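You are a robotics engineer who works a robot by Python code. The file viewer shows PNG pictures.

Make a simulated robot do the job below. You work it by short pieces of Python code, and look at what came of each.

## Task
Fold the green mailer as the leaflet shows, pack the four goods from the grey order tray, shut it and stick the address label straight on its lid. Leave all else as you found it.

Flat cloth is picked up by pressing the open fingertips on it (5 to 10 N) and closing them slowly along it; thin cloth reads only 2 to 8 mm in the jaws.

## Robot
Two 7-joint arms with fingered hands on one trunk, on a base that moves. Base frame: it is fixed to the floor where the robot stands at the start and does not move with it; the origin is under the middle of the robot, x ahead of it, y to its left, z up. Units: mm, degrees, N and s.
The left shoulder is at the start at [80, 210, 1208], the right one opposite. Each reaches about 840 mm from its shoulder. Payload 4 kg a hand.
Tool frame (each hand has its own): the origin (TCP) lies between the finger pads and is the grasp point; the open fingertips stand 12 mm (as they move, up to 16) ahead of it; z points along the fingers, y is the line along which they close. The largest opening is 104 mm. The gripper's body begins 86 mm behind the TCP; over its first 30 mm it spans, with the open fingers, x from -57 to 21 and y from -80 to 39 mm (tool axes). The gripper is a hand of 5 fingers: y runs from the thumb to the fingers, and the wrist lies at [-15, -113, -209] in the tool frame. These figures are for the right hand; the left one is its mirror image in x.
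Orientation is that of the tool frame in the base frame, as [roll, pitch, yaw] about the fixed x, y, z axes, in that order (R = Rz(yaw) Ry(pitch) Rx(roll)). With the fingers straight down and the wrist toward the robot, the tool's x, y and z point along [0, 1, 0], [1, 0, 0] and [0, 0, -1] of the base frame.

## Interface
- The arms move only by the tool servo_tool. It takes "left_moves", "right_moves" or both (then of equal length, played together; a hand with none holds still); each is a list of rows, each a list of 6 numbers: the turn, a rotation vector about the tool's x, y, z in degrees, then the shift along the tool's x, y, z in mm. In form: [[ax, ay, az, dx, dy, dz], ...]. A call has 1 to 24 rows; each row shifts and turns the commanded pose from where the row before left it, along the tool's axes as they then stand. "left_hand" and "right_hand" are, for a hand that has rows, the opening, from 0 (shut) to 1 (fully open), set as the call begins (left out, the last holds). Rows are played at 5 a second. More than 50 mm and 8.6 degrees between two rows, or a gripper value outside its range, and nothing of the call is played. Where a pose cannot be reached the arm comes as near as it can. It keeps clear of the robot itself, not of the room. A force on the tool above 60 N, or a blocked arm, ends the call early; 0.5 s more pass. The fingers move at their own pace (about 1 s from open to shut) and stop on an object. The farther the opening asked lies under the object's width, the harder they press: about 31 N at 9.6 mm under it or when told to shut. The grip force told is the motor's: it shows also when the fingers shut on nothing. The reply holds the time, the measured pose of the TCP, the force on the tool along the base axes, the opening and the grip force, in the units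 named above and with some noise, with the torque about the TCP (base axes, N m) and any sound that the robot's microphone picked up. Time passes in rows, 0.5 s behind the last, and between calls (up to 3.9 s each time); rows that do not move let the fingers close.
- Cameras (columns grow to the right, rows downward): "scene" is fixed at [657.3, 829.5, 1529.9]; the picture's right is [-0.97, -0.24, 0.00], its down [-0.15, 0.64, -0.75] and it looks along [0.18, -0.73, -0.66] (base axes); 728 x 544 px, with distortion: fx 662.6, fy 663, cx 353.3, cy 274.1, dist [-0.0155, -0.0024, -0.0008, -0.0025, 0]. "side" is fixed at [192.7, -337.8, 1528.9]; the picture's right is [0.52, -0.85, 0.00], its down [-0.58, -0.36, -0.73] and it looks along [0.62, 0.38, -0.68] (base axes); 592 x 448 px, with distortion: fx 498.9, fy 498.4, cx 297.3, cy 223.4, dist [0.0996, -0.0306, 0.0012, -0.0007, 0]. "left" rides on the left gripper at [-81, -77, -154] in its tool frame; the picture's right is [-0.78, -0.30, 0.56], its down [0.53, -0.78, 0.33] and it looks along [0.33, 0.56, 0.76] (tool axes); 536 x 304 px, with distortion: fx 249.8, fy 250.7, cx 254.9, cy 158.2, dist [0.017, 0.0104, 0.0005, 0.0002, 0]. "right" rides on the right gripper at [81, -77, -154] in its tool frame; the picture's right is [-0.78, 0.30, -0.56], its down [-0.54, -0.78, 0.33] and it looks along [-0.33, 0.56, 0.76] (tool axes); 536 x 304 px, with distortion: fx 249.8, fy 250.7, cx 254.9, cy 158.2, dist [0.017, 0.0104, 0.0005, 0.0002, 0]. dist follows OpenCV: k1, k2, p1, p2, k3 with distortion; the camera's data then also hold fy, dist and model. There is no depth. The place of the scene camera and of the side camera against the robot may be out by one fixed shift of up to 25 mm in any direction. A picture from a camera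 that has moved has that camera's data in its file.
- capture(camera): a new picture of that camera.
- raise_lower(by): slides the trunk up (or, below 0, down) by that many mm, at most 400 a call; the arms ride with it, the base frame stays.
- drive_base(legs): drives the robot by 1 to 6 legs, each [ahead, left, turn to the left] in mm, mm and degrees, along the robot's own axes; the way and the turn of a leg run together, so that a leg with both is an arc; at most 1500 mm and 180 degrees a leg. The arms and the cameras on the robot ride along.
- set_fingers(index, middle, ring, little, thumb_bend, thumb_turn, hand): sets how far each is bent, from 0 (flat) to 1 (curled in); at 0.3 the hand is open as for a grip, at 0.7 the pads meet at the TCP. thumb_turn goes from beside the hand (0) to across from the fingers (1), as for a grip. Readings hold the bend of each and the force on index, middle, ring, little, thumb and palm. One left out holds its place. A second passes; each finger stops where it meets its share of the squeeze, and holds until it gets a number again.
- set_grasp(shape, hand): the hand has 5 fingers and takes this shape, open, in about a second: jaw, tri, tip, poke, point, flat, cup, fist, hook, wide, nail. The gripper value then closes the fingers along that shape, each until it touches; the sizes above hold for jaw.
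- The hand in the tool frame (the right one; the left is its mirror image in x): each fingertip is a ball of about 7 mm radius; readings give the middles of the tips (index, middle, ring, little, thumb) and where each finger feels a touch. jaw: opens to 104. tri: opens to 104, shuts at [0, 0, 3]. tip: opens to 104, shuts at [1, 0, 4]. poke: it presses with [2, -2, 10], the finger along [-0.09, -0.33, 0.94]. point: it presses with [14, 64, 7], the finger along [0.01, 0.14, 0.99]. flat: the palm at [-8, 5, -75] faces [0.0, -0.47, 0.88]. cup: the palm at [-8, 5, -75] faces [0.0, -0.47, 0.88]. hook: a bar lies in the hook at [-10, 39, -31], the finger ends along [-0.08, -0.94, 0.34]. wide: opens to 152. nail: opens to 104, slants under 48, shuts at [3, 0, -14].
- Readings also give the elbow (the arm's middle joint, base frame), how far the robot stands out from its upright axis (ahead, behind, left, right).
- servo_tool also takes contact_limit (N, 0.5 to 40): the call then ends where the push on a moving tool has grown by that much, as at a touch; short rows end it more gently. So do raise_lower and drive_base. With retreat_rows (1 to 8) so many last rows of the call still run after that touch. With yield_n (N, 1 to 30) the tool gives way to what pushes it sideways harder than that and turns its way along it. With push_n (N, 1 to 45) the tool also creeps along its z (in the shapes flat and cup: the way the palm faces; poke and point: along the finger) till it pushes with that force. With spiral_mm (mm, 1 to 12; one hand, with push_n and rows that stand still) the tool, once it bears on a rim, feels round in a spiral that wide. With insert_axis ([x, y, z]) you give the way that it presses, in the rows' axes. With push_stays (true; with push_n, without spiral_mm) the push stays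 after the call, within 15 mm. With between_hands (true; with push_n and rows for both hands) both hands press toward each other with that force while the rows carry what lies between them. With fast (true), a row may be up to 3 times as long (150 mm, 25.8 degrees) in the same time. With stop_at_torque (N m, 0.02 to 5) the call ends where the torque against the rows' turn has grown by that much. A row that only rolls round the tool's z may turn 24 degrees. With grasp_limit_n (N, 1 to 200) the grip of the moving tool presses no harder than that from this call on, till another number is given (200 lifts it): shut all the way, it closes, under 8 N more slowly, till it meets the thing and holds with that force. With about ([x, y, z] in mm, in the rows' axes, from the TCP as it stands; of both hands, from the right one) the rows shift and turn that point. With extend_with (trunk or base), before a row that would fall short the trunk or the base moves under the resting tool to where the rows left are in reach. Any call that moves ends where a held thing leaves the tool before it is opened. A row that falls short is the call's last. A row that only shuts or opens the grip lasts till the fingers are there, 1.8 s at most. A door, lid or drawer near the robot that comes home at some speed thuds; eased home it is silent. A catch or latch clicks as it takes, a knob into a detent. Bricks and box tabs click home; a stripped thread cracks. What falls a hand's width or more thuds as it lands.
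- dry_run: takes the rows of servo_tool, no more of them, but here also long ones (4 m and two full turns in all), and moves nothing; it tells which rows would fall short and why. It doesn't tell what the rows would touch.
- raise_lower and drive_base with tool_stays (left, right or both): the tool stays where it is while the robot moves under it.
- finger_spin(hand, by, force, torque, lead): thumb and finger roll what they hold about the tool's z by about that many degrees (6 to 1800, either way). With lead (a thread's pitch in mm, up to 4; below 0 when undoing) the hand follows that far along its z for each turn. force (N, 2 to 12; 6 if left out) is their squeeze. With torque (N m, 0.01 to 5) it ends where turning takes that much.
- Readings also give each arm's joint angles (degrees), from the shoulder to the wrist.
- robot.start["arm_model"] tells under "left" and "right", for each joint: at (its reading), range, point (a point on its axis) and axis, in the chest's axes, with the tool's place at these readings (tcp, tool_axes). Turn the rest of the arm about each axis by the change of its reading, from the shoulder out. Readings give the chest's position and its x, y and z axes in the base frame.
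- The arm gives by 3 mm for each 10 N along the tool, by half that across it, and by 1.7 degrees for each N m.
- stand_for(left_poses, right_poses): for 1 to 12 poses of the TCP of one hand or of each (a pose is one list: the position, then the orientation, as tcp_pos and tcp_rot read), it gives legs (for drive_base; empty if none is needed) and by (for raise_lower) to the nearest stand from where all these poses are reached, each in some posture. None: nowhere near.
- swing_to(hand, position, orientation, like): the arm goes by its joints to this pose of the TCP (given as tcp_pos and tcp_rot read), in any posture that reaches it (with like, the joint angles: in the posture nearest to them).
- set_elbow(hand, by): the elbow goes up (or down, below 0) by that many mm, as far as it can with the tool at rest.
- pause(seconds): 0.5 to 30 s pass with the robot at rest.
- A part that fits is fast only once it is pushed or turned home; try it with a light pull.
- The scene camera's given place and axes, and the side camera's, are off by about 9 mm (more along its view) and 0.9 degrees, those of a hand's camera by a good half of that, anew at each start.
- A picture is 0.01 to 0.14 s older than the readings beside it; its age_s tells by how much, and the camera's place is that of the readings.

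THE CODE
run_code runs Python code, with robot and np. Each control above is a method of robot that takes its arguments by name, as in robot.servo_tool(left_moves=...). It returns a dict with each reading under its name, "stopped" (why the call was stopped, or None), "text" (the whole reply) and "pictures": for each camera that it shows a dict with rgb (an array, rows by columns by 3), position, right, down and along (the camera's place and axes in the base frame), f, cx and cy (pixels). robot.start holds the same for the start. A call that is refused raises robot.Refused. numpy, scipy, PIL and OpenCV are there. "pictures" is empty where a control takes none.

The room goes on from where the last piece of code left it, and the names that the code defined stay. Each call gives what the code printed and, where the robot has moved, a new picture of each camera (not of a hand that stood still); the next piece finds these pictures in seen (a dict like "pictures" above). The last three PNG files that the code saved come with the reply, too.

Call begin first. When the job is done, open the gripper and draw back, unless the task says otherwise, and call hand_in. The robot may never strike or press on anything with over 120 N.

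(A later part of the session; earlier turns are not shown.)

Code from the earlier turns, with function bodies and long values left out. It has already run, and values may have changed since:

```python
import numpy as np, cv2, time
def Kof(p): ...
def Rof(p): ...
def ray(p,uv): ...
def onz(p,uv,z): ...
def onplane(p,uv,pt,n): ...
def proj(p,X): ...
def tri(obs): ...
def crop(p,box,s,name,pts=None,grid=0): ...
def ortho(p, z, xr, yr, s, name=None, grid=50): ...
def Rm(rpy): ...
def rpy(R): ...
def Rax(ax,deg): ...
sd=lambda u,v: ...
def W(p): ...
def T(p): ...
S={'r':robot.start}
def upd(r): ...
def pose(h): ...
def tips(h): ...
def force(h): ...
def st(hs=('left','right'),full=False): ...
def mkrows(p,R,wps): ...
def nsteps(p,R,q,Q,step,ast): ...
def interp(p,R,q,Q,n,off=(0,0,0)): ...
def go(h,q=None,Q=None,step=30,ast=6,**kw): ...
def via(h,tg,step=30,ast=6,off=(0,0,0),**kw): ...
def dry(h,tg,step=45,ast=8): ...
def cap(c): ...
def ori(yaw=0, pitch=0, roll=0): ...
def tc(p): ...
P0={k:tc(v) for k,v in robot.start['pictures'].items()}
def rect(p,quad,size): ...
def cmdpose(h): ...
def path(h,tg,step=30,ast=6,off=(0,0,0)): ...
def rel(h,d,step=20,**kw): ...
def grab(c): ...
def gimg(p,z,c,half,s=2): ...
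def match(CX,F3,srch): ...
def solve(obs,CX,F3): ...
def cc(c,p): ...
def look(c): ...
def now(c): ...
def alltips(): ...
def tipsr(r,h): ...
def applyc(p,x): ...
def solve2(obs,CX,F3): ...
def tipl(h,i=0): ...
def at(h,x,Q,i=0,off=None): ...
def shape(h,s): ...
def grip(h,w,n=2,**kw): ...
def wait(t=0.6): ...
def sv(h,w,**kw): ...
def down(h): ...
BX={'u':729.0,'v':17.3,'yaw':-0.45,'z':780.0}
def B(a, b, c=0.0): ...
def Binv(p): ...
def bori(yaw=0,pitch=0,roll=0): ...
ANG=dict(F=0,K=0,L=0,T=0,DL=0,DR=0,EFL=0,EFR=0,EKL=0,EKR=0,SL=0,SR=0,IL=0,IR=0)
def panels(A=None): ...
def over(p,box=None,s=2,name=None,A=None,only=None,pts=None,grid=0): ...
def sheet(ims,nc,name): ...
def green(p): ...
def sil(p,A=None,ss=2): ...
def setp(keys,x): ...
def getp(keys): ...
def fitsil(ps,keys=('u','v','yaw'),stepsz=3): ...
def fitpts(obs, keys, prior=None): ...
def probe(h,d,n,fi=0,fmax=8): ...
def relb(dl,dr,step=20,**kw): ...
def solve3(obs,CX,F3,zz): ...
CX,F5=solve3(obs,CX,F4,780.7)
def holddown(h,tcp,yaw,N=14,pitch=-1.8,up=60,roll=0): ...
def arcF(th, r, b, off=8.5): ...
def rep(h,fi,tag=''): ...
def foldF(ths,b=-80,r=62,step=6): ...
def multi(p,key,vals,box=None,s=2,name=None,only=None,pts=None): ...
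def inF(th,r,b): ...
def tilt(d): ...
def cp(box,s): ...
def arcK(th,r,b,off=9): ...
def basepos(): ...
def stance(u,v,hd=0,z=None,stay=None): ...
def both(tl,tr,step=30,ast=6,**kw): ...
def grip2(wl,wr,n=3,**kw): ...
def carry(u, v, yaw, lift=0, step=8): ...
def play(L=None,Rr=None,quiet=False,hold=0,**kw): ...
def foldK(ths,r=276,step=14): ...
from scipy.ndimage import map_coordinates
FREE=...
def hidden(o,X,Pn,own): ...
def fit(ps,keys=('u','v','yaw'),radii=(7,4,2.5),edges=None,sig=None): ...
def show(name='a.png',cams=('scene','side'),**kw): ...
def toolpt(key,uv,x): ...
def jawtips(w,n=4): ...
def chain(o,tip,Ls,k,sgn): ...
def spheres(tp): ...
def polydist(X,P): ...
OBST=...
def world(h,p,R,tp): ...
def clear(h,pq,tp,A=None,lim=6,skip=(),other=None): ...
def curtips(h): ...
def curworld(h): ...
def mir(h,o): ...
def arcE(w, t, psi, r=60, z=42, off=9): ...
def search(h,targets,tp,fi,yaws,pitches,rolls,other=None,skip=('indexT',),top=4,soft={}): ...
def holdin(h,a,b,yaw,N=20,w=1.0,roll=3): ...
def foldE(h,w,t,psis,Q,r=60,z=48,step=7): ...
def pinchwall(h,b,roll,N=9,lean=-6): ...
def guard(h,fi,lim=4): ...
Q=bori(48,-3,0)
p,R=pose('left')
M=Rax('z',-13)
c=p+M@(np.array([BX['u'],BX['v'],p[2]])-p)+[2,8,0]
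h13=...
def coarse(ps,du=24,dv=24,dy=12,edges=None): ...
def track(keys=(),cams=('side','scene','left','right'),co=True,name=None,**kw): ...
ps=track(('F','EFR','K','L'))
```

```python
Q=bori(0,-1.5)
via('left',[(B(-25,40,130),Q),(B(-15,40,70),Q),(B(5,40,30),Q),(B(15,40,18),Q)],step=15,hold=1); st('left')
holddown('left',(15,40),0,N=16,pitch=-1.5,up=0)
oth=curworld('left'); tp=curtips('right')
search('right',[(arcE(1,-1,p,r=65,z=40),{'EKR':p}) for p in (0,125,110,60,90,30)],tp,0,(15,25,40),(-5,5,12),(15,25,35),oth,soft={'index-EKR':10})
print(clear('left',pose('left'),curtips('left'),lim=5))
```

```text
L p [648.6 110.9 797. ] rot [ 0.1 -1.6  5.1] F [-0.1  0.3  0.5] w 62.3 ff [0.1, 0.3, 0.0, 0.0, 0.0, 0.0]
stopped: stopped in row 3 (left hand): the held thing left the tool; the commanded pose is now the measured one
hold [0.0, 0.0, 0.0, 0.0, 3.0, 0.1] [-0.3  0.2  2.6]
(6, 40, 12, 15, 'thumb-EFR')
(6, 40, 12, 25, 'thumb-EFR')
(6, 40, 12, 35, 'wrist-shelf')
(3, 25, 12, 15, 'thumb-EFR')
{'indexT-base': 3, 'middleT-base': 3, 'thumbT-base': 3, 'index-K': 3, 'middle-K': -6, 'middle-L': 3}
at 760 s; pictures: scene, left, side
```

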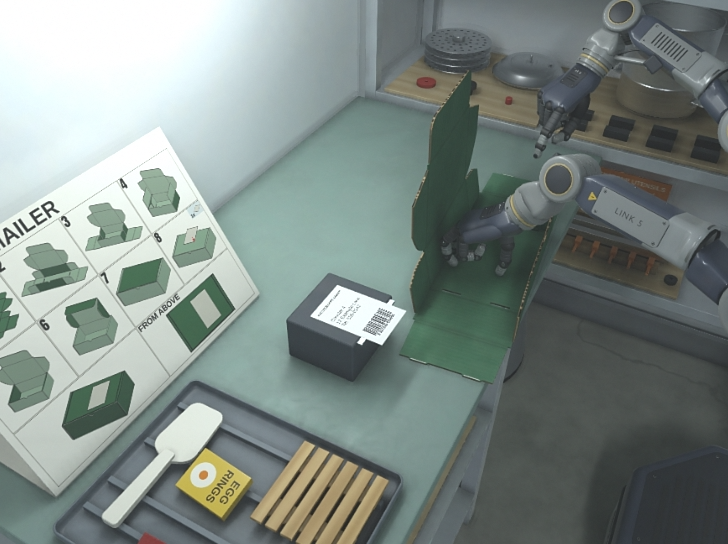

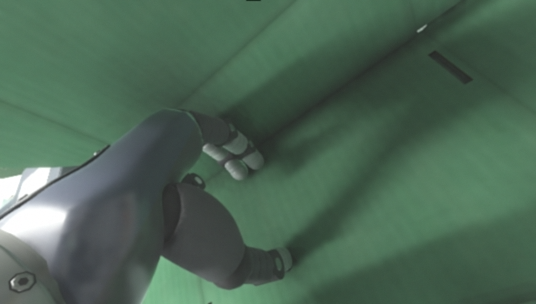

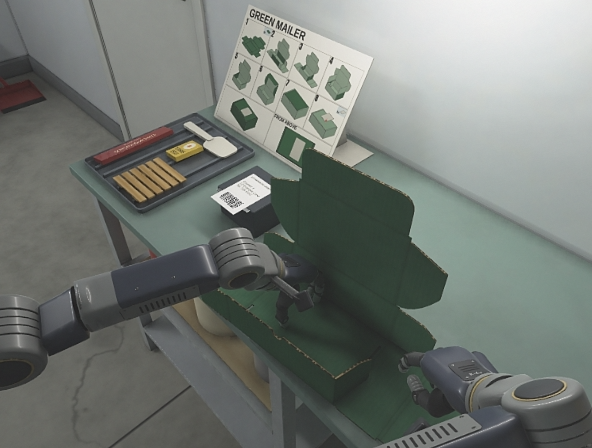

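```python
ANG.update(K=80,L=4); ps=track(('K','L'),co=False,radii=(12,8,4,2.5)); show('a.png'); st('left',True); print(curtips('left'))
```

```text
fit {'u': 639.9, 'v': 70.7, 'yaw': 5.1, 'K': 80.4, 'L': 6.7} n [119, 162, 8, 93] med 0.5
STOPPED: stopped in row 3 (left hand): the held thing left the tool; the commanded pose is now the measured one
L p [654.3 109.8 795.3] rot [-0.3 -0.4  4.9] F [-0.3  0.2  2.6] w 62.8 ff [0.0, 0.0, 0.0, 0.0, 3.0, 0.1]
   j [-10.6, 34.8, -13.2, 58.1, -10.7, -58.8, 31.5] elbow [261.1 230.5 976.6] 
   tips [[692.9, 105.0, 791.7], [693.1, 121.7, 791.5], [644.7, 134.2, 851.2], [642.4, 144.8, 857.2], [614.4, 106.1, 791.9]]
[[  8.   38.    3.9]
 [ -8.6  39.7   4. ]
 [-24.9  -7.1 -56.1]
 [-35.6  -8.4 -62.1]
 [  0.2 -40.1   3.1]]
at 760 s; pictures: a.png
```

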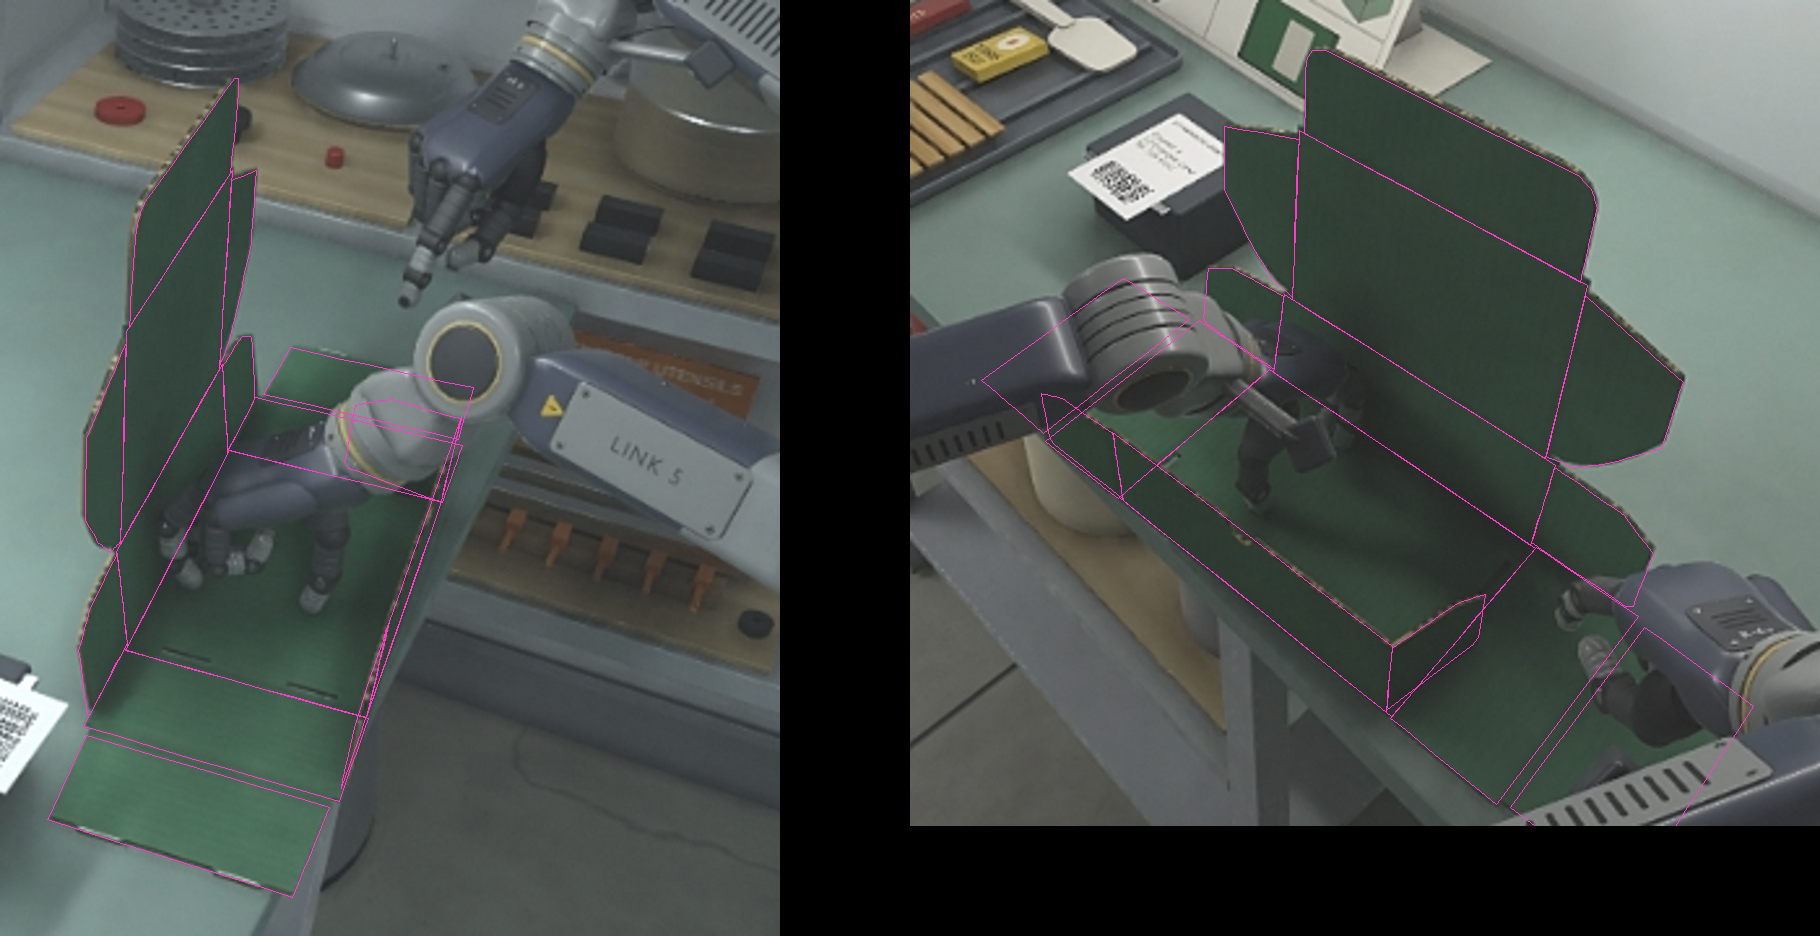

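```python
def press(h,N):
    for i in range(3):
        r=rel(h,(0,0,-0.3),push_n=N,push_stays=True,hold=6,quiet=True)
        if not r['stopped']: break
    print('press',S['r'][h+'_finger forces'],force(h))
rel('left',(-2,0,0)); press('left',16)
def arcE(w,t,psi,r=60,z=42,off=9):
    c,s=np.cos(np.radians(psi)),np.sin(np.radians(psi)); th=np.radians(ANG['F' if w<0 else 'K'])
    n=r*s-off*c   # along the wall's inner normal
    return B(w*(77+z*np.cos(th)-n*np.sin(th)),t*(114+r*c+off*s),z*np.sin(th)+n*np.cos(th))
ANG['K']=82
oth=curworld('left'); tp=curtips('right')
search('right',[(arcE(1,-1,p,r=64,z=38),{'EKR':p}) for p in (0,125,110,60,90,30)],tp,0,(25,40),(0,12),(15,25,35),oth,soft={'index-EKR':10})
Q=bori(38,10,22)
WP=[B(20,-215,110),B(105,-215,70),arcE(1,-1,-15,68,38),arcE(1,-1,0,64,38)]
for x in WP: print(clear('right',at('right',x,Q),tp,other=oth,lim=10))
print(dry('right',[at('right',x,Q) for x in WP]))
```

```text
press [0.0, 2.3, 0.0, 0.0, 13.8, 0.1] [ 1.5  0.8 15.3]
(11, 25, 12, 15, 'index-EKR')
(11, 25, 12, 25, 'index-EKR')
(10, 40, 12, 15, 'index-EKR')
(10, 40, 12, 25, 'index-EKR')
{'wrist-shelf': -9}
{'wrist-shelf': -1}
{'thumbT-EKR': 8}
{'index-EKR': 1, 'indexT-EKR': 1}
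right hand would fall short: row 2, 3, 4 (row 2: joint 4 at its end (1 is at the shoulder); short by 67.0 mm and 0.0 degrees; no clear posture reaches the last pose from here; it does with the base 100.0 mm ahead and 0.0 to the left; it does with the tool turned by [-10.0, -28.0, -4.0] degrees about the base axes; with extend_with the robot looks for a place from which the rows are in reach)
right fingertips at the last pose, as now bent (base frame): [[695.0, -289.0, 816.0], [661.0, -356.0, 871.0], [667.0, -371.0, 870.0], [672.0, -383.0, 870.0], [673.0, -308.0, 847.0]]
at 762 s; pictures: scene, side
```

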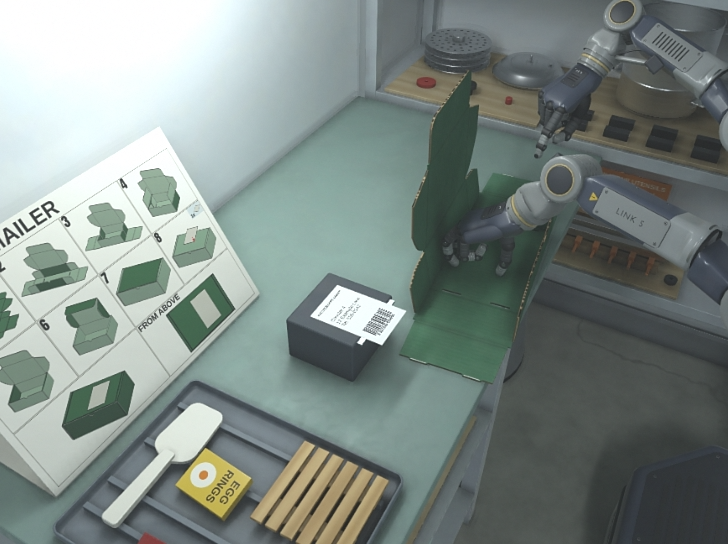

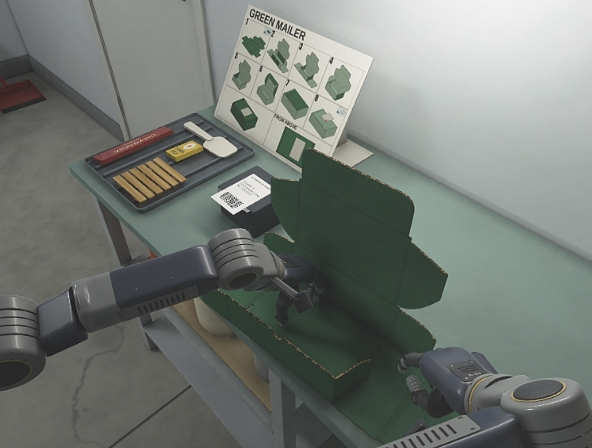

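```python
rel('left',(0,0,7),step=3)
stance(130,50,0,1220,stay='both')
Ql=bori(0,0.5)
via('left',[(B(12,40,17),Ql)],step=5); press('left',16)
ps=track(('K','L'),co=False); ANG['K']=max(ANG['K'],82)
Q=bori(25,10,20); oth=curworld('left')
WP=[B(20,-205,105),B(105,-208,60),arcE(1,-1,-15,68,38),arcE(1,-1,0,64,38)]
for x in WP: print(clear('right',at('right',x,Q),tp,other=oth,lim=10))
t=dry('right',[at('right',x,Q) for x in WP]); print(t); assert 'every row' in t
via('right',[at('right',x,Q) for x in WP[:3]],step=15,hold=1); rep('right',0)
foldE('right',1,-1,[0,15,30,45,60],Q,r=64,z=38)
ANG['EKR']=60; show('a.png',cams=('side','right'),pts=tips('right'))
```

```text
base [ 125.7   43.6    0.3 1220.8]
press [4.0, 7.7, 0.0, 0.0, 5.1, 0.0] [-3.7  1.1 16.8]
fit {'u': 640.3, 'v': 70.4, 'yaw': 5.2, 'K': 80.5, 'L': 6.7} n [112, 163, 8, 82] med 0.5
{}
{}
{'thumb-EKR': 9, 'thumbT-EKR': 4}
{'index-EKR': 1, 'indexT-EKR': 1}
every row is in reach
right fingertips at the last pose, as now bent (base frame): [[696.0, -289.0, 816.0], [648.0, -345.0, 872.0], [650.0, -362.0, 872.0], [653.0, -374.0, 872.0], [671.0, -302.0, 847.0]]
 tip [ 106.7 -175.8   33.2] F [ 0.3  0.3 -0.2] [0.0, 0.0, 0.0, 0.1, 0.0, 0.0] | other [-1.3 -0.3 15.7]
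0 tip [  92.1 -179.3   37.9] F [ 0.1  0.  -0.9] [0.1, 0.1, 0.0, 0.0, 0.0, 0.0] | other [-3.3  0.7 16.6]
15 tip [  74.3 -178.1   36.5] F [ 1.  -0.5  0.7] [0.6, 0.0, 0.1, 0.0, 0.0, 0.0] | other [-2.7  0.8 14.2]
30 tip [  58.1 -174.6   40.4] F [0.8 1.2 0. ] [1.0, 0.0, 0.1, 0.1, 0.0, 0.0] | other [-1.  -1.2 14.5]
45 tip [  45.6 -166.9   42.5] F [ 0.6  0.2 -0.1] [0.9, 0.1, 0.0, 0.0, 0.1, 0.1] | other [ 0.7  0.2 17.1]
60 tip [  31.7 -151.2   45.4] F [ 1.   0.1 -0.4] [0.9, 0.1, 0.0, 0.1, 0.0, 0.0] | other [-0.   0.1 15.2]
at 779 s; pictures: scene, right, side, a.png
```

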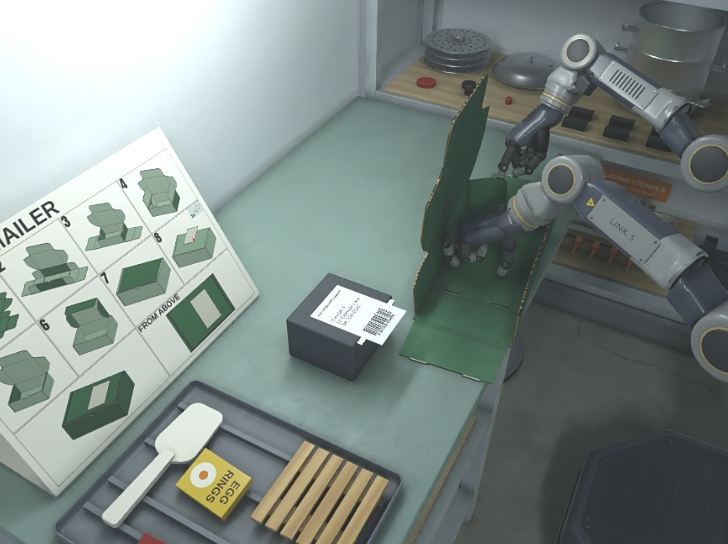

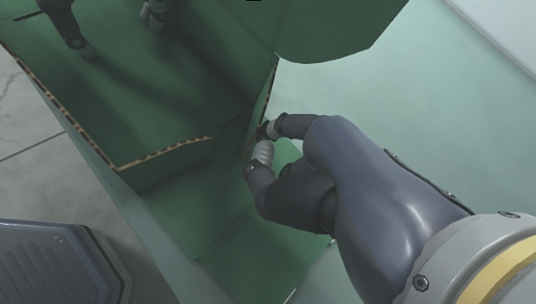

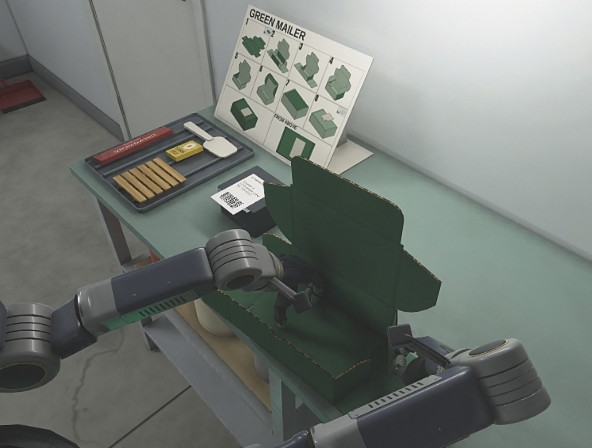

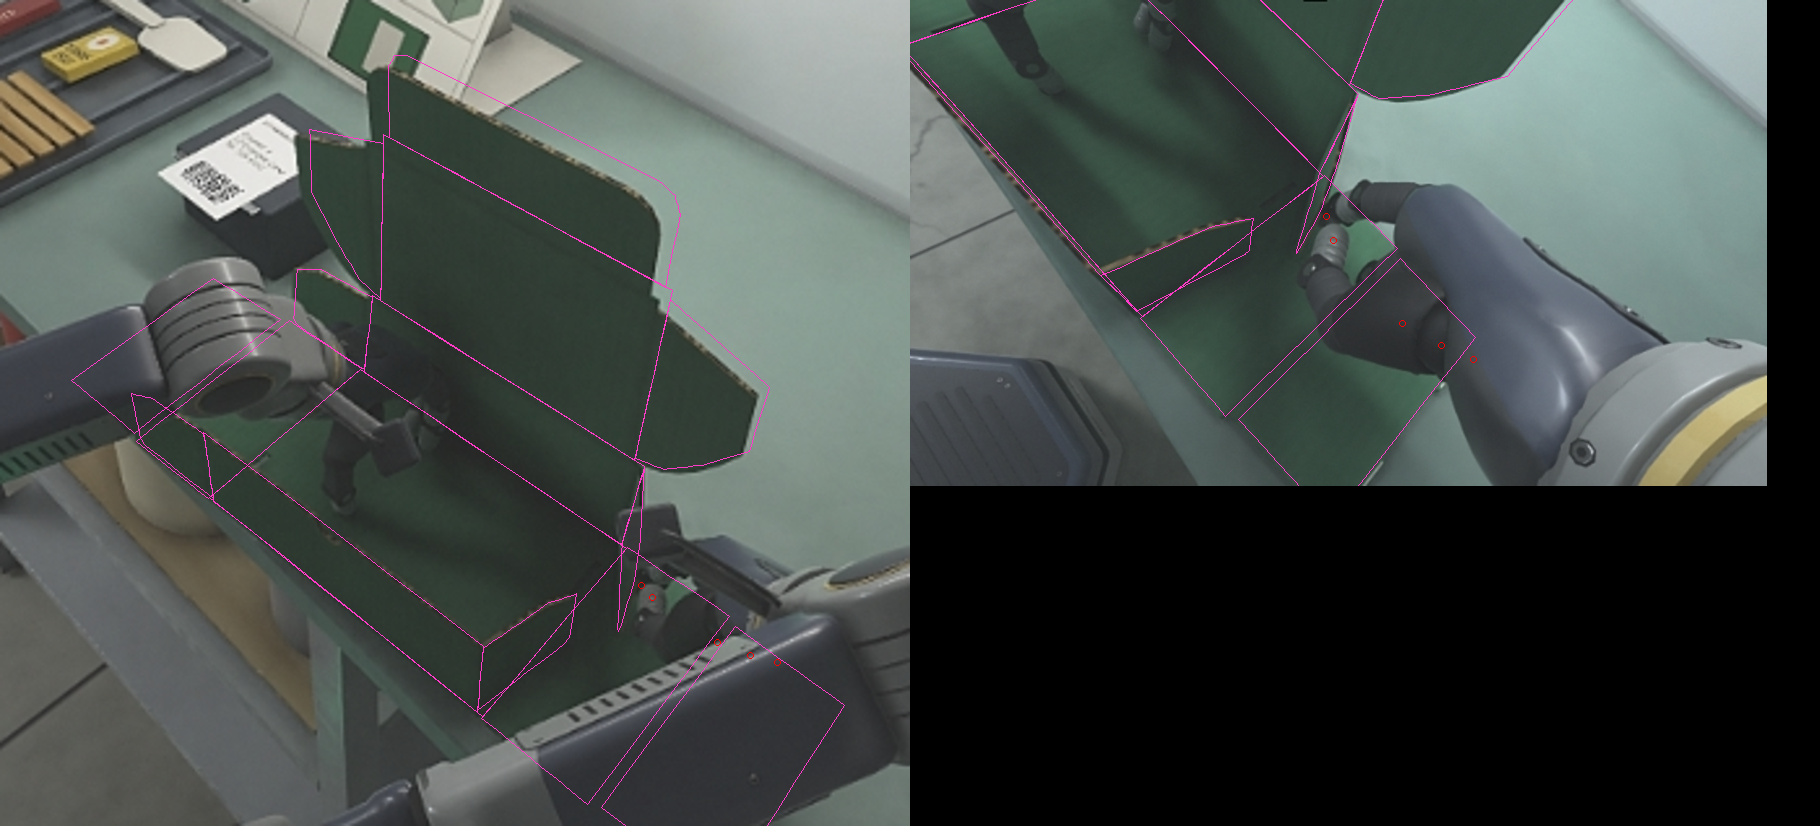

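```python
ANG['K']=84.5
for p_ in (75,90,105,115,124): print(p_,clear('right',at('right',arcE(1,-1,p_,62,42),Q),tp,{'EKR':p_},other=oth,lim=8))
foldE('right',1,-1,[75,90,105,115,124],Q,r=62,z=42)
ANG['EKR']=124; show('a.png',cams=('left','right'),pts=tips('right'))
foldE('right',1,-1,[105,90,75,60],Q,r=62,z=42)
rel('right',(-25,-35,50))
ANG['EKR']=85; ps=track(('F','K','L','EFR','EKR'),co=False); show('b.png',cams=('left','right'),pts=tips('right'))
```

```text
75 {'index-EKR': 2, 'indexT-EKR': 0}
90 {'index-EKR': 2, 'indexT-EKR': 0}
105 {'index-EKR': 2, 'indexT-EKR': 1}
115 {'index-EKR': 2, 'indexT-EKR': 1}
124 {'index-EKR': 1, 'indexT-EKR': 1}
75 tip [  23.6 -140.2   47.9] F [ 0.5 -0.5  0. ] [0.9, 0.0, 0.1, 0.0, 0.1, 0.1] | other [ 1.8  0.3 15.5]
90 tip [  17.1 -123.9   46. ] F [ 0.4 -1.1  0. ] [0.6, 0.0, 0.1, 0.0, 0.0, 0.0] | other [ 0.6 -0.3 15.4]
105 tip [  21.4 -104.7   50.9] F [-0.1 -1.2 -0.4] [0.8, 0.0, 0.0, 0.0, 0.0, 0.1] | other [ 0.1 -0.2 15.8]
115 tip [ 21.8 -96.5  47.7] F [ 0.6 -0.3  0.1] [0.6, 0.0, 0.0, 0.1, 0.1, 0.0] | other [ 1.7 -0.5 16.9]
124 tip [ 23.  -87.5  45.9] F [-0.4 -0.3 -0.1] [0.8, 0.1, 0.1, 0.0, 0.1, 0.0] | other [ 1.  -0.  17.1]
105 tip [  21.  -106.2   45.9] F [ 0.4 -0.5  0.2] [0.4, 0.1, 0.0, 0.0, 0.0, 0.1] | other [ 0.6 -0.  17.4]
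90 tip [  17.9 -124.6   48.6] F [ 0.5  0.1 -0.6] [0.1, 0.0, 0.0, 0.1, 0.0, 0.1] | other [-0.1 -0.5 16. ]
75 tip [  21.8 -138.    48.3] F [ 0.1 -0.2  0.1] [0.1, 0.1, 0.0, 0.1, 0.1, 0.1] | other [ 1.3 -0.3 16.3]
60 tip [  33.7 -153.6   45.4] F [-0.6  0.4 -1.1] [0.0, 0.0, 0.0, 0.1, 0.0, 0.0] | other [-0.   0.1 15.5]
fit {'u': 639.0, 'v': 69.9, 'yaw': 4.9, 'F': 91.5, 'K': 83.2, 'L': 7.8, 'EFR': 82.7, 'EKR': 79.6} n [84, 120, 6, 84] med 0.44
at 791 s; pictures: scene, right, side, a.png, b.png
```

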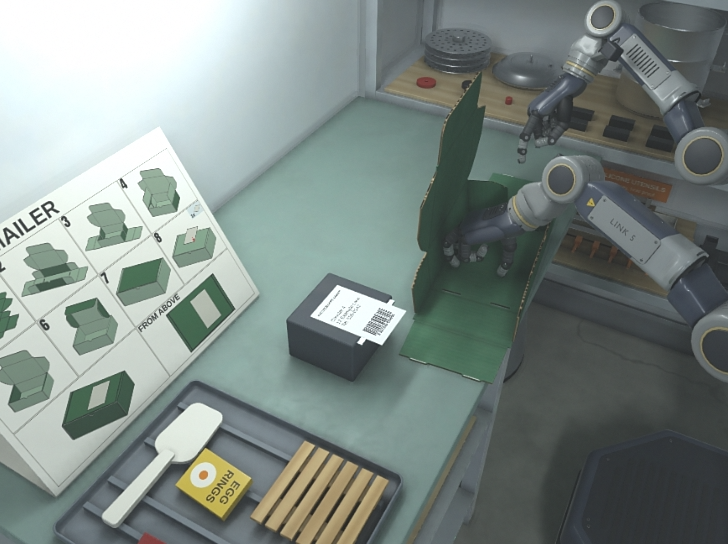

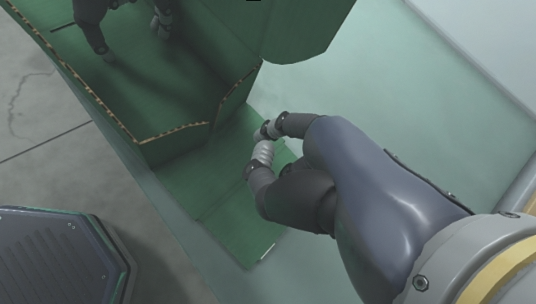

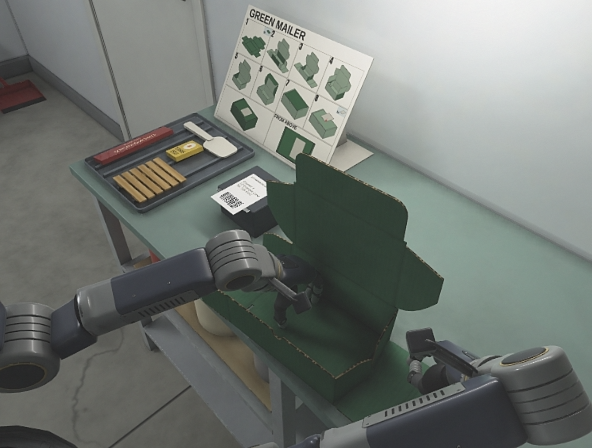

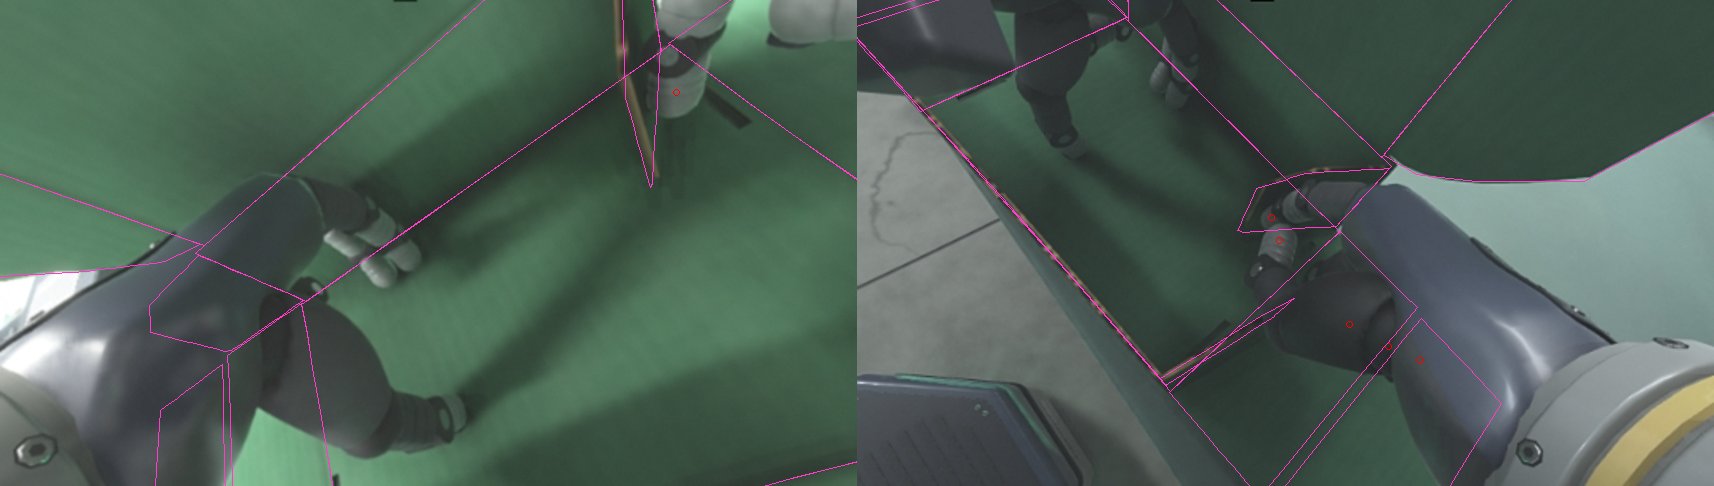

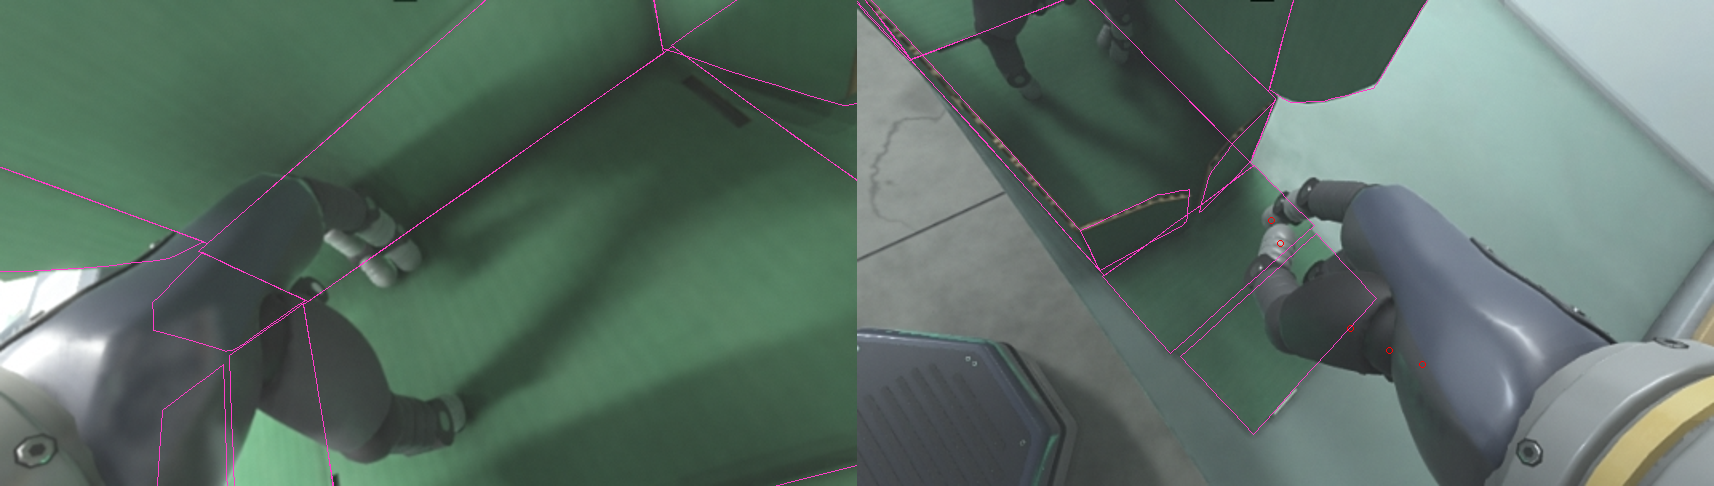

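```python
Ql=bori(0,0.5)
via('left',[(B(8,40,30),Ql),(B(-10,40,70),Ql),(B(-25,45,140),Ql),(B(-40,200,150),bori(-10,0))],step=18)
shape('left','point'); shape('right','tri'); grip('right',0.6,3)
Qr=bori(0,0.5)
via('right',[(B(-40,-150,160),bori(10,0)),(B(-25,-35,140),Qr),(B(-12,-35,70),Qr),(B(5,-35,30),Qr),(B(11,-35,17),Qr)],step=18,hold=1)
press('right',16)
ps=track(('K','L'),co=False)
Q=bori(-25,10,-20); oth=curworld('right'); tp=curtips('left'); ANG['K']=max(ANG['K'],83)
WP=[B(20,205,105),B(105,208,60),arcE(1,1,-15,68,38),arcE(1,1,0,64,38)]
for x in WP: print(clear('left',at('left',x,Q),tp,other=oth,lim=12))
for p_ in (30,60,90,124): print(p_,clear('left',at('left',arcE(1,1,p_,62,42),Q),tp,{'EKL':p_},other=oth,lim=8))
print(dry('left',[at('left',x,Q) for x in WP]))
```

```text
press [0.0, 8.0, 0.1, 0.0, 8.2, 0.0] [-1.2 -2.4 16.3]
fit {'u': 639.8, 'v': 71.1, 'yaw': 5.1, 'K': 83.3, 'L': 7.7} n [152, 96, 99, 15] med 0.45
{}
{'index-printer': -6, 'middle-printer': -7, 'ring-printer': -7, 'little-printer': -5, 'thumb-printer': 10, 'thumbT-printer': 6, 'palm-printer': 7, 'index-label': 6, 'middle-label': -10, 'middleT-label': 0, 'ring-label': -10, 'ringT-label': 0, 'little-label': -10, 'littleT-label': 0, 'thumb-label': -4, 'palm-label': 2}
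{'thumb-EKL': 9, 'thumbT-EKL': 5, 'index-printer': 5, 'middle-printer': -10, 'ring-printer': -10, 'little-printer': -10, 'palm-printer': -16, 'middle-label': 8, 'middleT-label': 4, 'ring-label': -10, 'ringT-label': -4, 'little-label': -9, 'littleT-label': -3, 'thumb-label': 0, 'palm-label': -16}
{'index-EKL': 1, 'indexT-EKL': 0, 'thumbT-EKL': 12, 'index-printer': 8, 'middle-printer': -8, 'ring-printer': -8, 'little-printer': -3, 'palm-printer': -6, 'middle-label': 9, 'middleT-label': 7, 'ring-label': -9, 'ringT-label': -3, 'little-label': -10, 'littleT-label': -5, 'palm-label': -16}
30 {'index-EKL': 2, 'indexT-EKL': 0, 'ring-label': -1, 'little-label': -8, 'palm-label': -10}
60 {'index-EKL': 2, 'indexT-EKL': 0}
90 {'index-EKL': 2, 'indexT-EKL': 0}
124 {'index-EKL': 1, 'indexT-EKL': 0}
every row is in reach
left fingertips at the last pose, as now bent (base frame): [[757.0, 62.0, 817.0], [732.0, 131.0, 873.0], [739.0, 145.0, 874.0], [746.0, 156.0, 874.0], [739.0, 82.0, 848.0]]
at 806 s; pictures: scene, right, left, side
```

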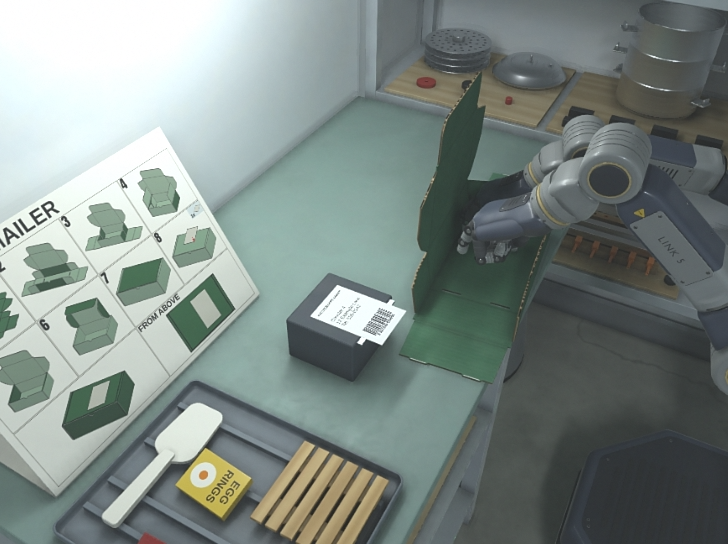

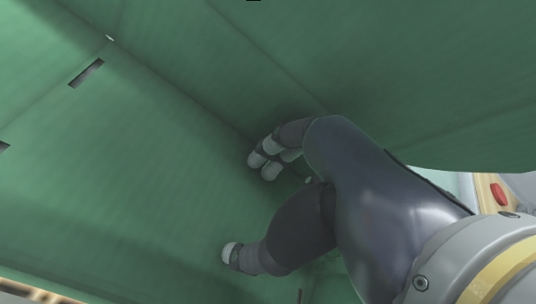

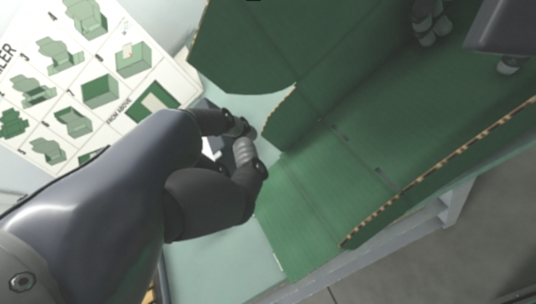

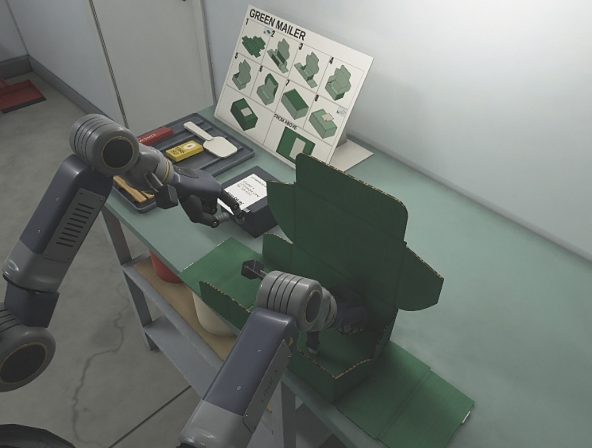

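```python
s0=applyc(P0['scene'],CX['scene']); d0=applyc(P0['side'],CX['side'])
LAB=[]
for a,b in [((336.7,284.5),(275.5,189)),((405.5,309.8),(233.5,214)),((381.5,344.3),(211,196.5)),((310,315.7),(253.3,174.2))]:
    X,e=tri([(s0,a),(d0,b)]); LAB.append(X); print(X,e)
print('printer',tri([(s0,(329,273)),(d0,(292.5,189.5))]),onz(d0,(255,237.5),778.5),onz(s0,(352,380.5),778.5),onz(s0,(289.5,353.5),778.5))
Qr=bori(0,0.5)
via('right',[(B(6,-35,30),Qr),(B(-12,-35,70),Qr),(B(-25,-35,140),Qr),(B(-76,-45,135),bori(0,0,20))],step=18)
via('left',[(B(-76,100,135),bori(0,0,-20))],step=20)
for h in ('left','right'): shape(h,'jaw')
grip2(0.45,0.45)
print(clear('right',(B(-76,-42,56),bori(0,0,20)),curtips('right'),other=world('left',B(-76,100,56),bori(0,0,-20),curtips('left'))))
both([(B(-76,100,56),bori(0,0,-20))],[(B(-76,-42,56),bori(0,0,20))],step=15,hold=1)
grip2(0,0,6,grasp_limit_n=8); relb((0,0,1),(0,0,1))
carry(636,-35,0,step=6); st()
grip2(0.45,0.45,4); relb((0,0,75),(0,0,75)); relb((-10,90,20),(-10,-30,20))
ps=track(('F','K','L','EFR','EKR')); show('a.png')
```

```text
[798.9 330.7 856.8] [0.9, 0.9]
[686.8 330.1 856.2] [0.5, 0.5]
[687.3 405.2 855. ] [0.2, 0.2]
[800.2 404.1 854.4] [1.2, 1.2]
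printer (array([825.9, 308.5, 852.4]), [0.0, 0.0]) [721.6 313.3 778.5] [723.5 422.9 778.5] [830.  421.6 778.5]
{}
L p [560.6  63.5 835.6] rot [-19.9  -0.1  -0.3] F [ 1.1 -0.7  1.5] w 0.1 ff [6.3, 2.1, 1.6, 0.1, 8.9, 0.0]
R p [558.7 -78.  837.4] rot [19.9  0.   0.1] F [-1.2  1.  -0.5] w 0.1 ff [2.8, 0.8, 2.7, 1.2, 8.5, 0.0]
coarse {'u': np.float64(632.0), 'v': np.float64(-35.0), 'yaw': np.float64(0.0), 'z': 780.0}
fit {'u': 630.8, 'v': -36.3, 'yaw': 0.1, 'F': 91.0, 'K': 83.1, 'L': 8.6, 'EFR': 101.9, 'EKR': 75.0} n [131, 135, 105, 114] med 0.47
at 829 s; pictures: scene, right, left, side, a.png
```

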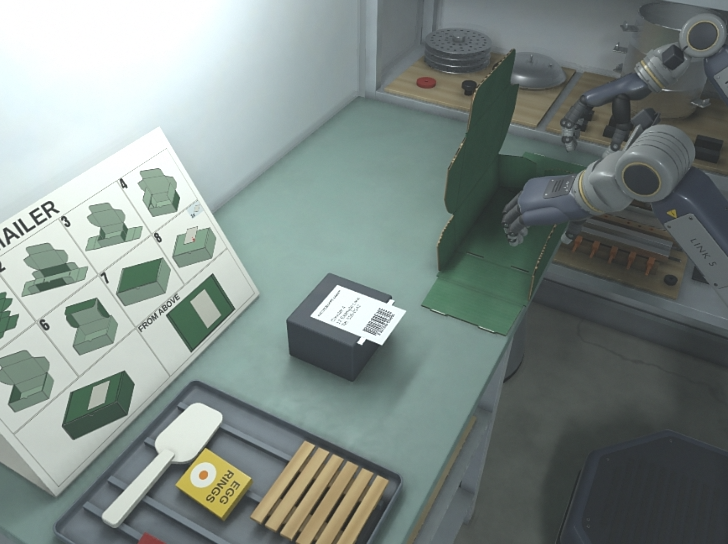

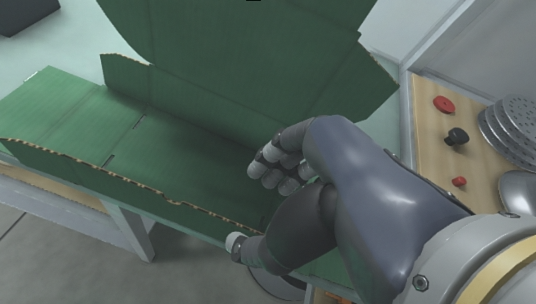

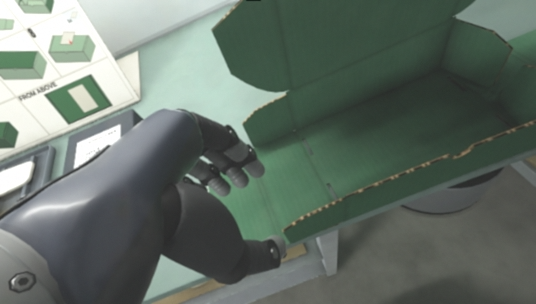

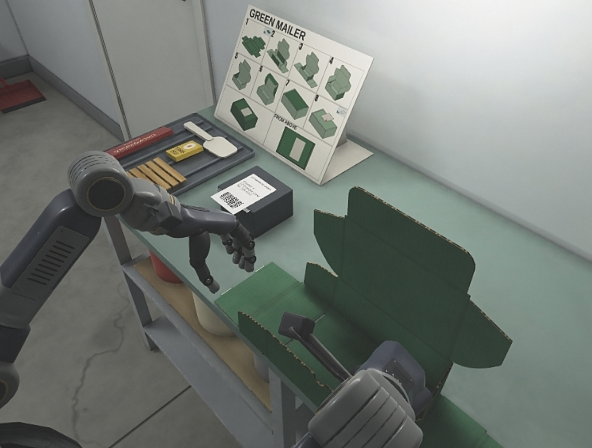

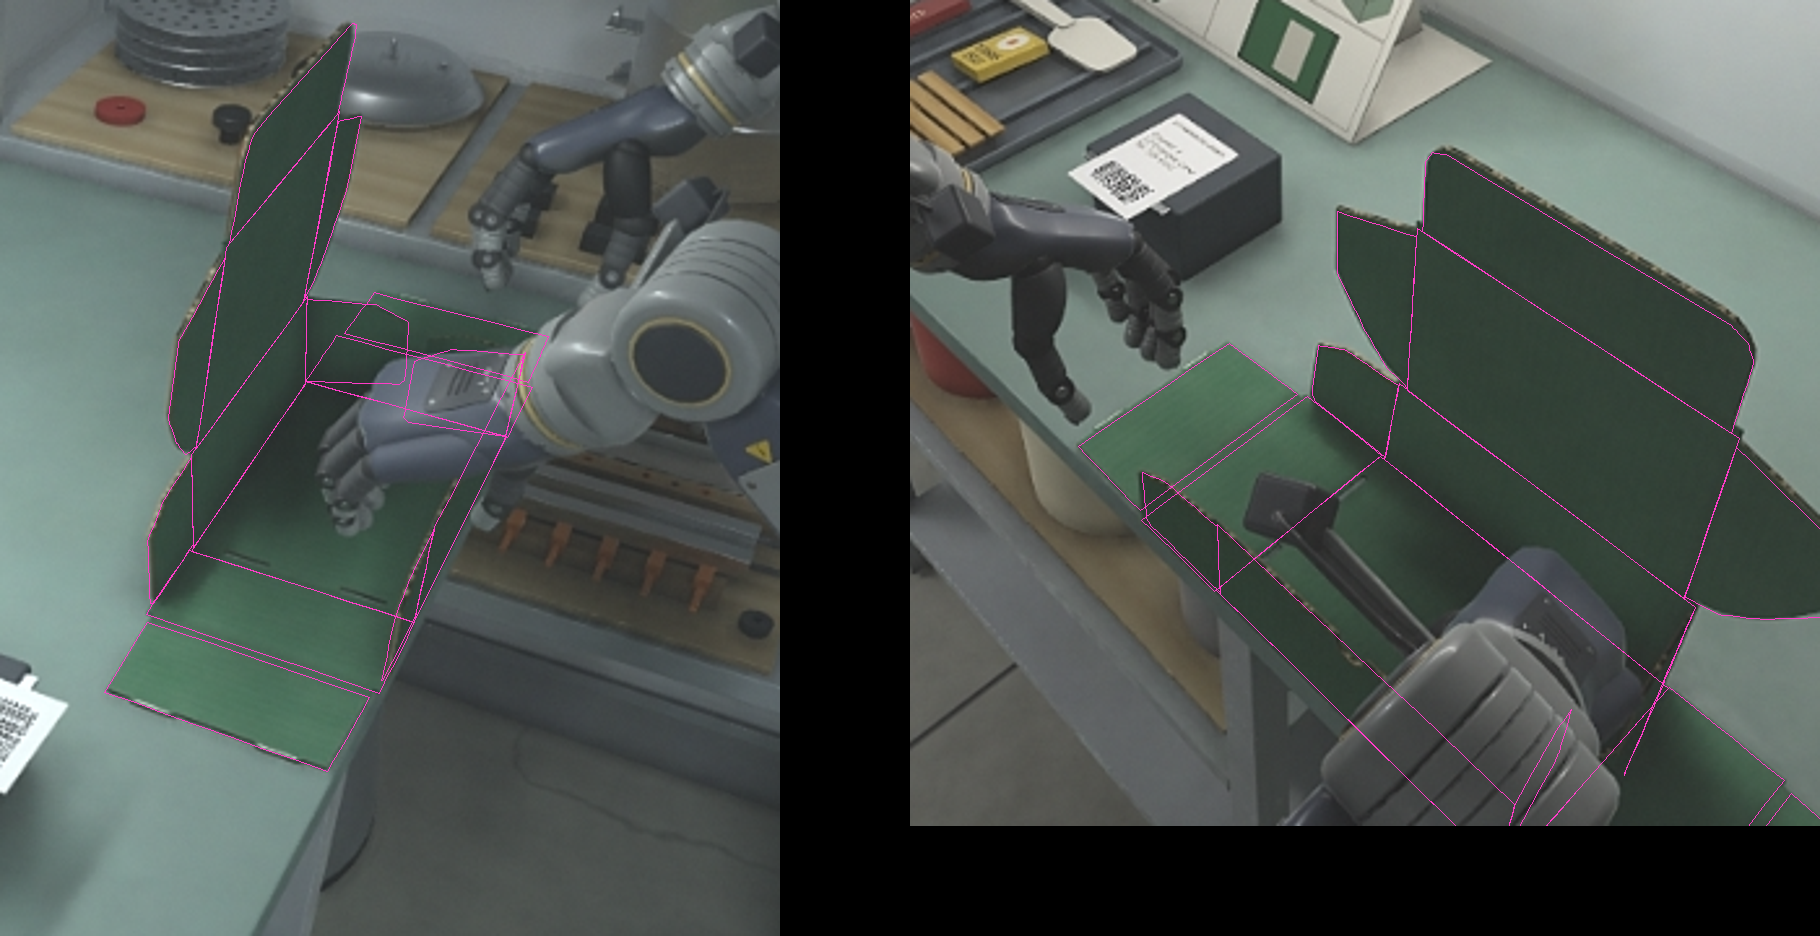

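```python
ANG.update(EFR=81,EKR=80)
OBST['printer']=([719,308,778],[832,425,856]); OBST['label']=([684,328,852],[802,407,858])
shape('right','tri'); grip('right',0.6,3); shape('left','point')
Qr=bori(0,0.5)
via('right',[(B(-25,-35,140),Qr),(B(-12,-35,70),Qr),(B(5,-35,30),Qr),(B(11,-35,17),Qr)],step=18,hold=1)
press('right',16)
ps=track(('K','L'),co=False)
Q=bori(-25,10,-20); oth=curworld('right'); tp=curtips('left'); ANG['K']=max(ANG['K'],83)
WP=[B(20,205,105),B(105,208,60),arcE(1,1,-15,68,38),arcE(1,1,0,64,38)]
for x in WP:
    c=clear('left',at('left',x,Q),tp,other=oth,lim=12); print(c); assert not any('printer' in k or 'label' in k for k in c)
t=dry('left',[at('left',x,Q) for x in WP]); assert 'every row' in t,t
via('left',[at('left',x,Q) for x in WP[:3]],step=15,hold=1); rep('left',0)
foldE('left',1,1,[0,15,30,45,60],Q,r=64,z=38)
ANG['K']=84.5
foldE('left',1,1,[75,90,105,115,127],Q,r=62,z=42)
foldE('left',1,1,[100,80,60],Q,r=62,z=42)
rel('left',(-25,35,50))
ANG['EKL']=82; ps=track(('F','K','L','EKL'),co=False); show('b.png',cams=('left','right'))
```

```text
press [2.4, 7.1, 0.1, 0.0, 7.0, 0.0] [-2.  -1.6 16.2]
fit {'u': 630.6, 'v': -35.3, 'yaw': -0.1, 'K': 84.0, 'L': 7.2} n [122, 97, 96, 11] med 0.43
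{}
{}
{'thumb-EKL': 9, 'thumbT-EKL': 4}
{'index-EKL': 0, 'indexT-EKL': 0, 'thumbT-EKL': 12}
 tip [108.3 178.   32.8] F [ 0.6 -0.7  0.5] [0.0, 0.1, 0.0, 0.0, 0.0, 0.0] | other [-1.9  0.1 15.7]
0 tip [ 89.5 178.5  36.6] F [ 0.6  0.2 -0.9] [0.0, 0.0, 0.0, 0.0, 0.0, 0.1] | other [-0.4  0.4 15.1]
15 tip [ 75.5 180.8  39.2] F [ 0.5 -0.5 -1.6] [0.7, 0.0, 0.0, 0.1, 0.0, 0.0] | other [-0.4 -0.4 15.4]
30 tip [ 53.8 172.   40.2] F [1.3 0.9 0.1] [1.1, 0.0, 0.0, 0.0, 0.1, 0.0] | other [-0.7 -0.4 15.1]
45 tip [ 42.8 165.4  42.7] F [ 2.6 -0.5 -0.1] [1.1, 0.0, 0.0, 0.0, 0.0, 0.0] | other [-0.1  0.3 15.2]
60 tip [ 30.3 152.1  43.3] F [2.  0.1 0. ] [1.0, 0.0, 0.0, 0.1, 0.0, 0.0] | other [-0.7 -0.6 15.3]
75 tip [ 26.6 140.4  47.7] F [-0.5  0.6  0.1] [1.0, 0.0, 0.0, 0.1, 0.1, 0.0] | other [-1.3 -1.  15.3]
90 tip [ 18.8 122.9  46.2] F [ 1.2  1.9 -0.5] [0.8, 0.1, 0.1, 0.0, 0.0, 0.0] | other [ 0.3 -0.3 15.5]
105 tip [ 16.5 104.9  49.6] F [ 0.8  1.3 -0.6] [0.7, 0.0, 0.1, 0.0, 0.1, 0.1] | other [-0.7 -0.3 16.1]
115 tip [21.3 96.3 47.1] F [-1.1  0.4  1.1] [0.8, 0.0, 0.0, 0.0, 0.0, 0.0] | other [-0.4 -1.3 15.7]
127 tip [26.5 84.1 46.8] F [ 0.2 -0.4  0. ] [0.8, 0.0, 0.1, 0.0, 0.1, 0.0] | other [-0.7 -0.5 15.1]
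100 tip [ 19.9 111.4  47.2] F [-0.6 -0.4  0. ] [0.2, 0.1, 0.0, 0.1, 0.0, 0.0] | other [-1.  -0.5 15.2]
80 tip [ 22.3 135.6  46.9] F [-0.5 -0.  -0.8] [0.0, 0.1, 0.0, 0.1, 0.0, 0.0] | other [-1.5 -0.1 15.6]
60 tip [ 32.6 151.8  45.9] F [-0.3  0.1 -0.1] [0.1, 0.0, 0.0, 0.1, 0.0, 0.0] | other [-0.2 -0.5 14.6]
fit {'u': 630.4, 'v': -35.6, 'yaw': -0.0, 'F': 90.3, 'K': 84.5, 'L': 10.1, 'EKL': 85.7} n [96, 93, 105, 17] med 0.46
at 857 s; pictures: scene, right, left, side, b.png
```

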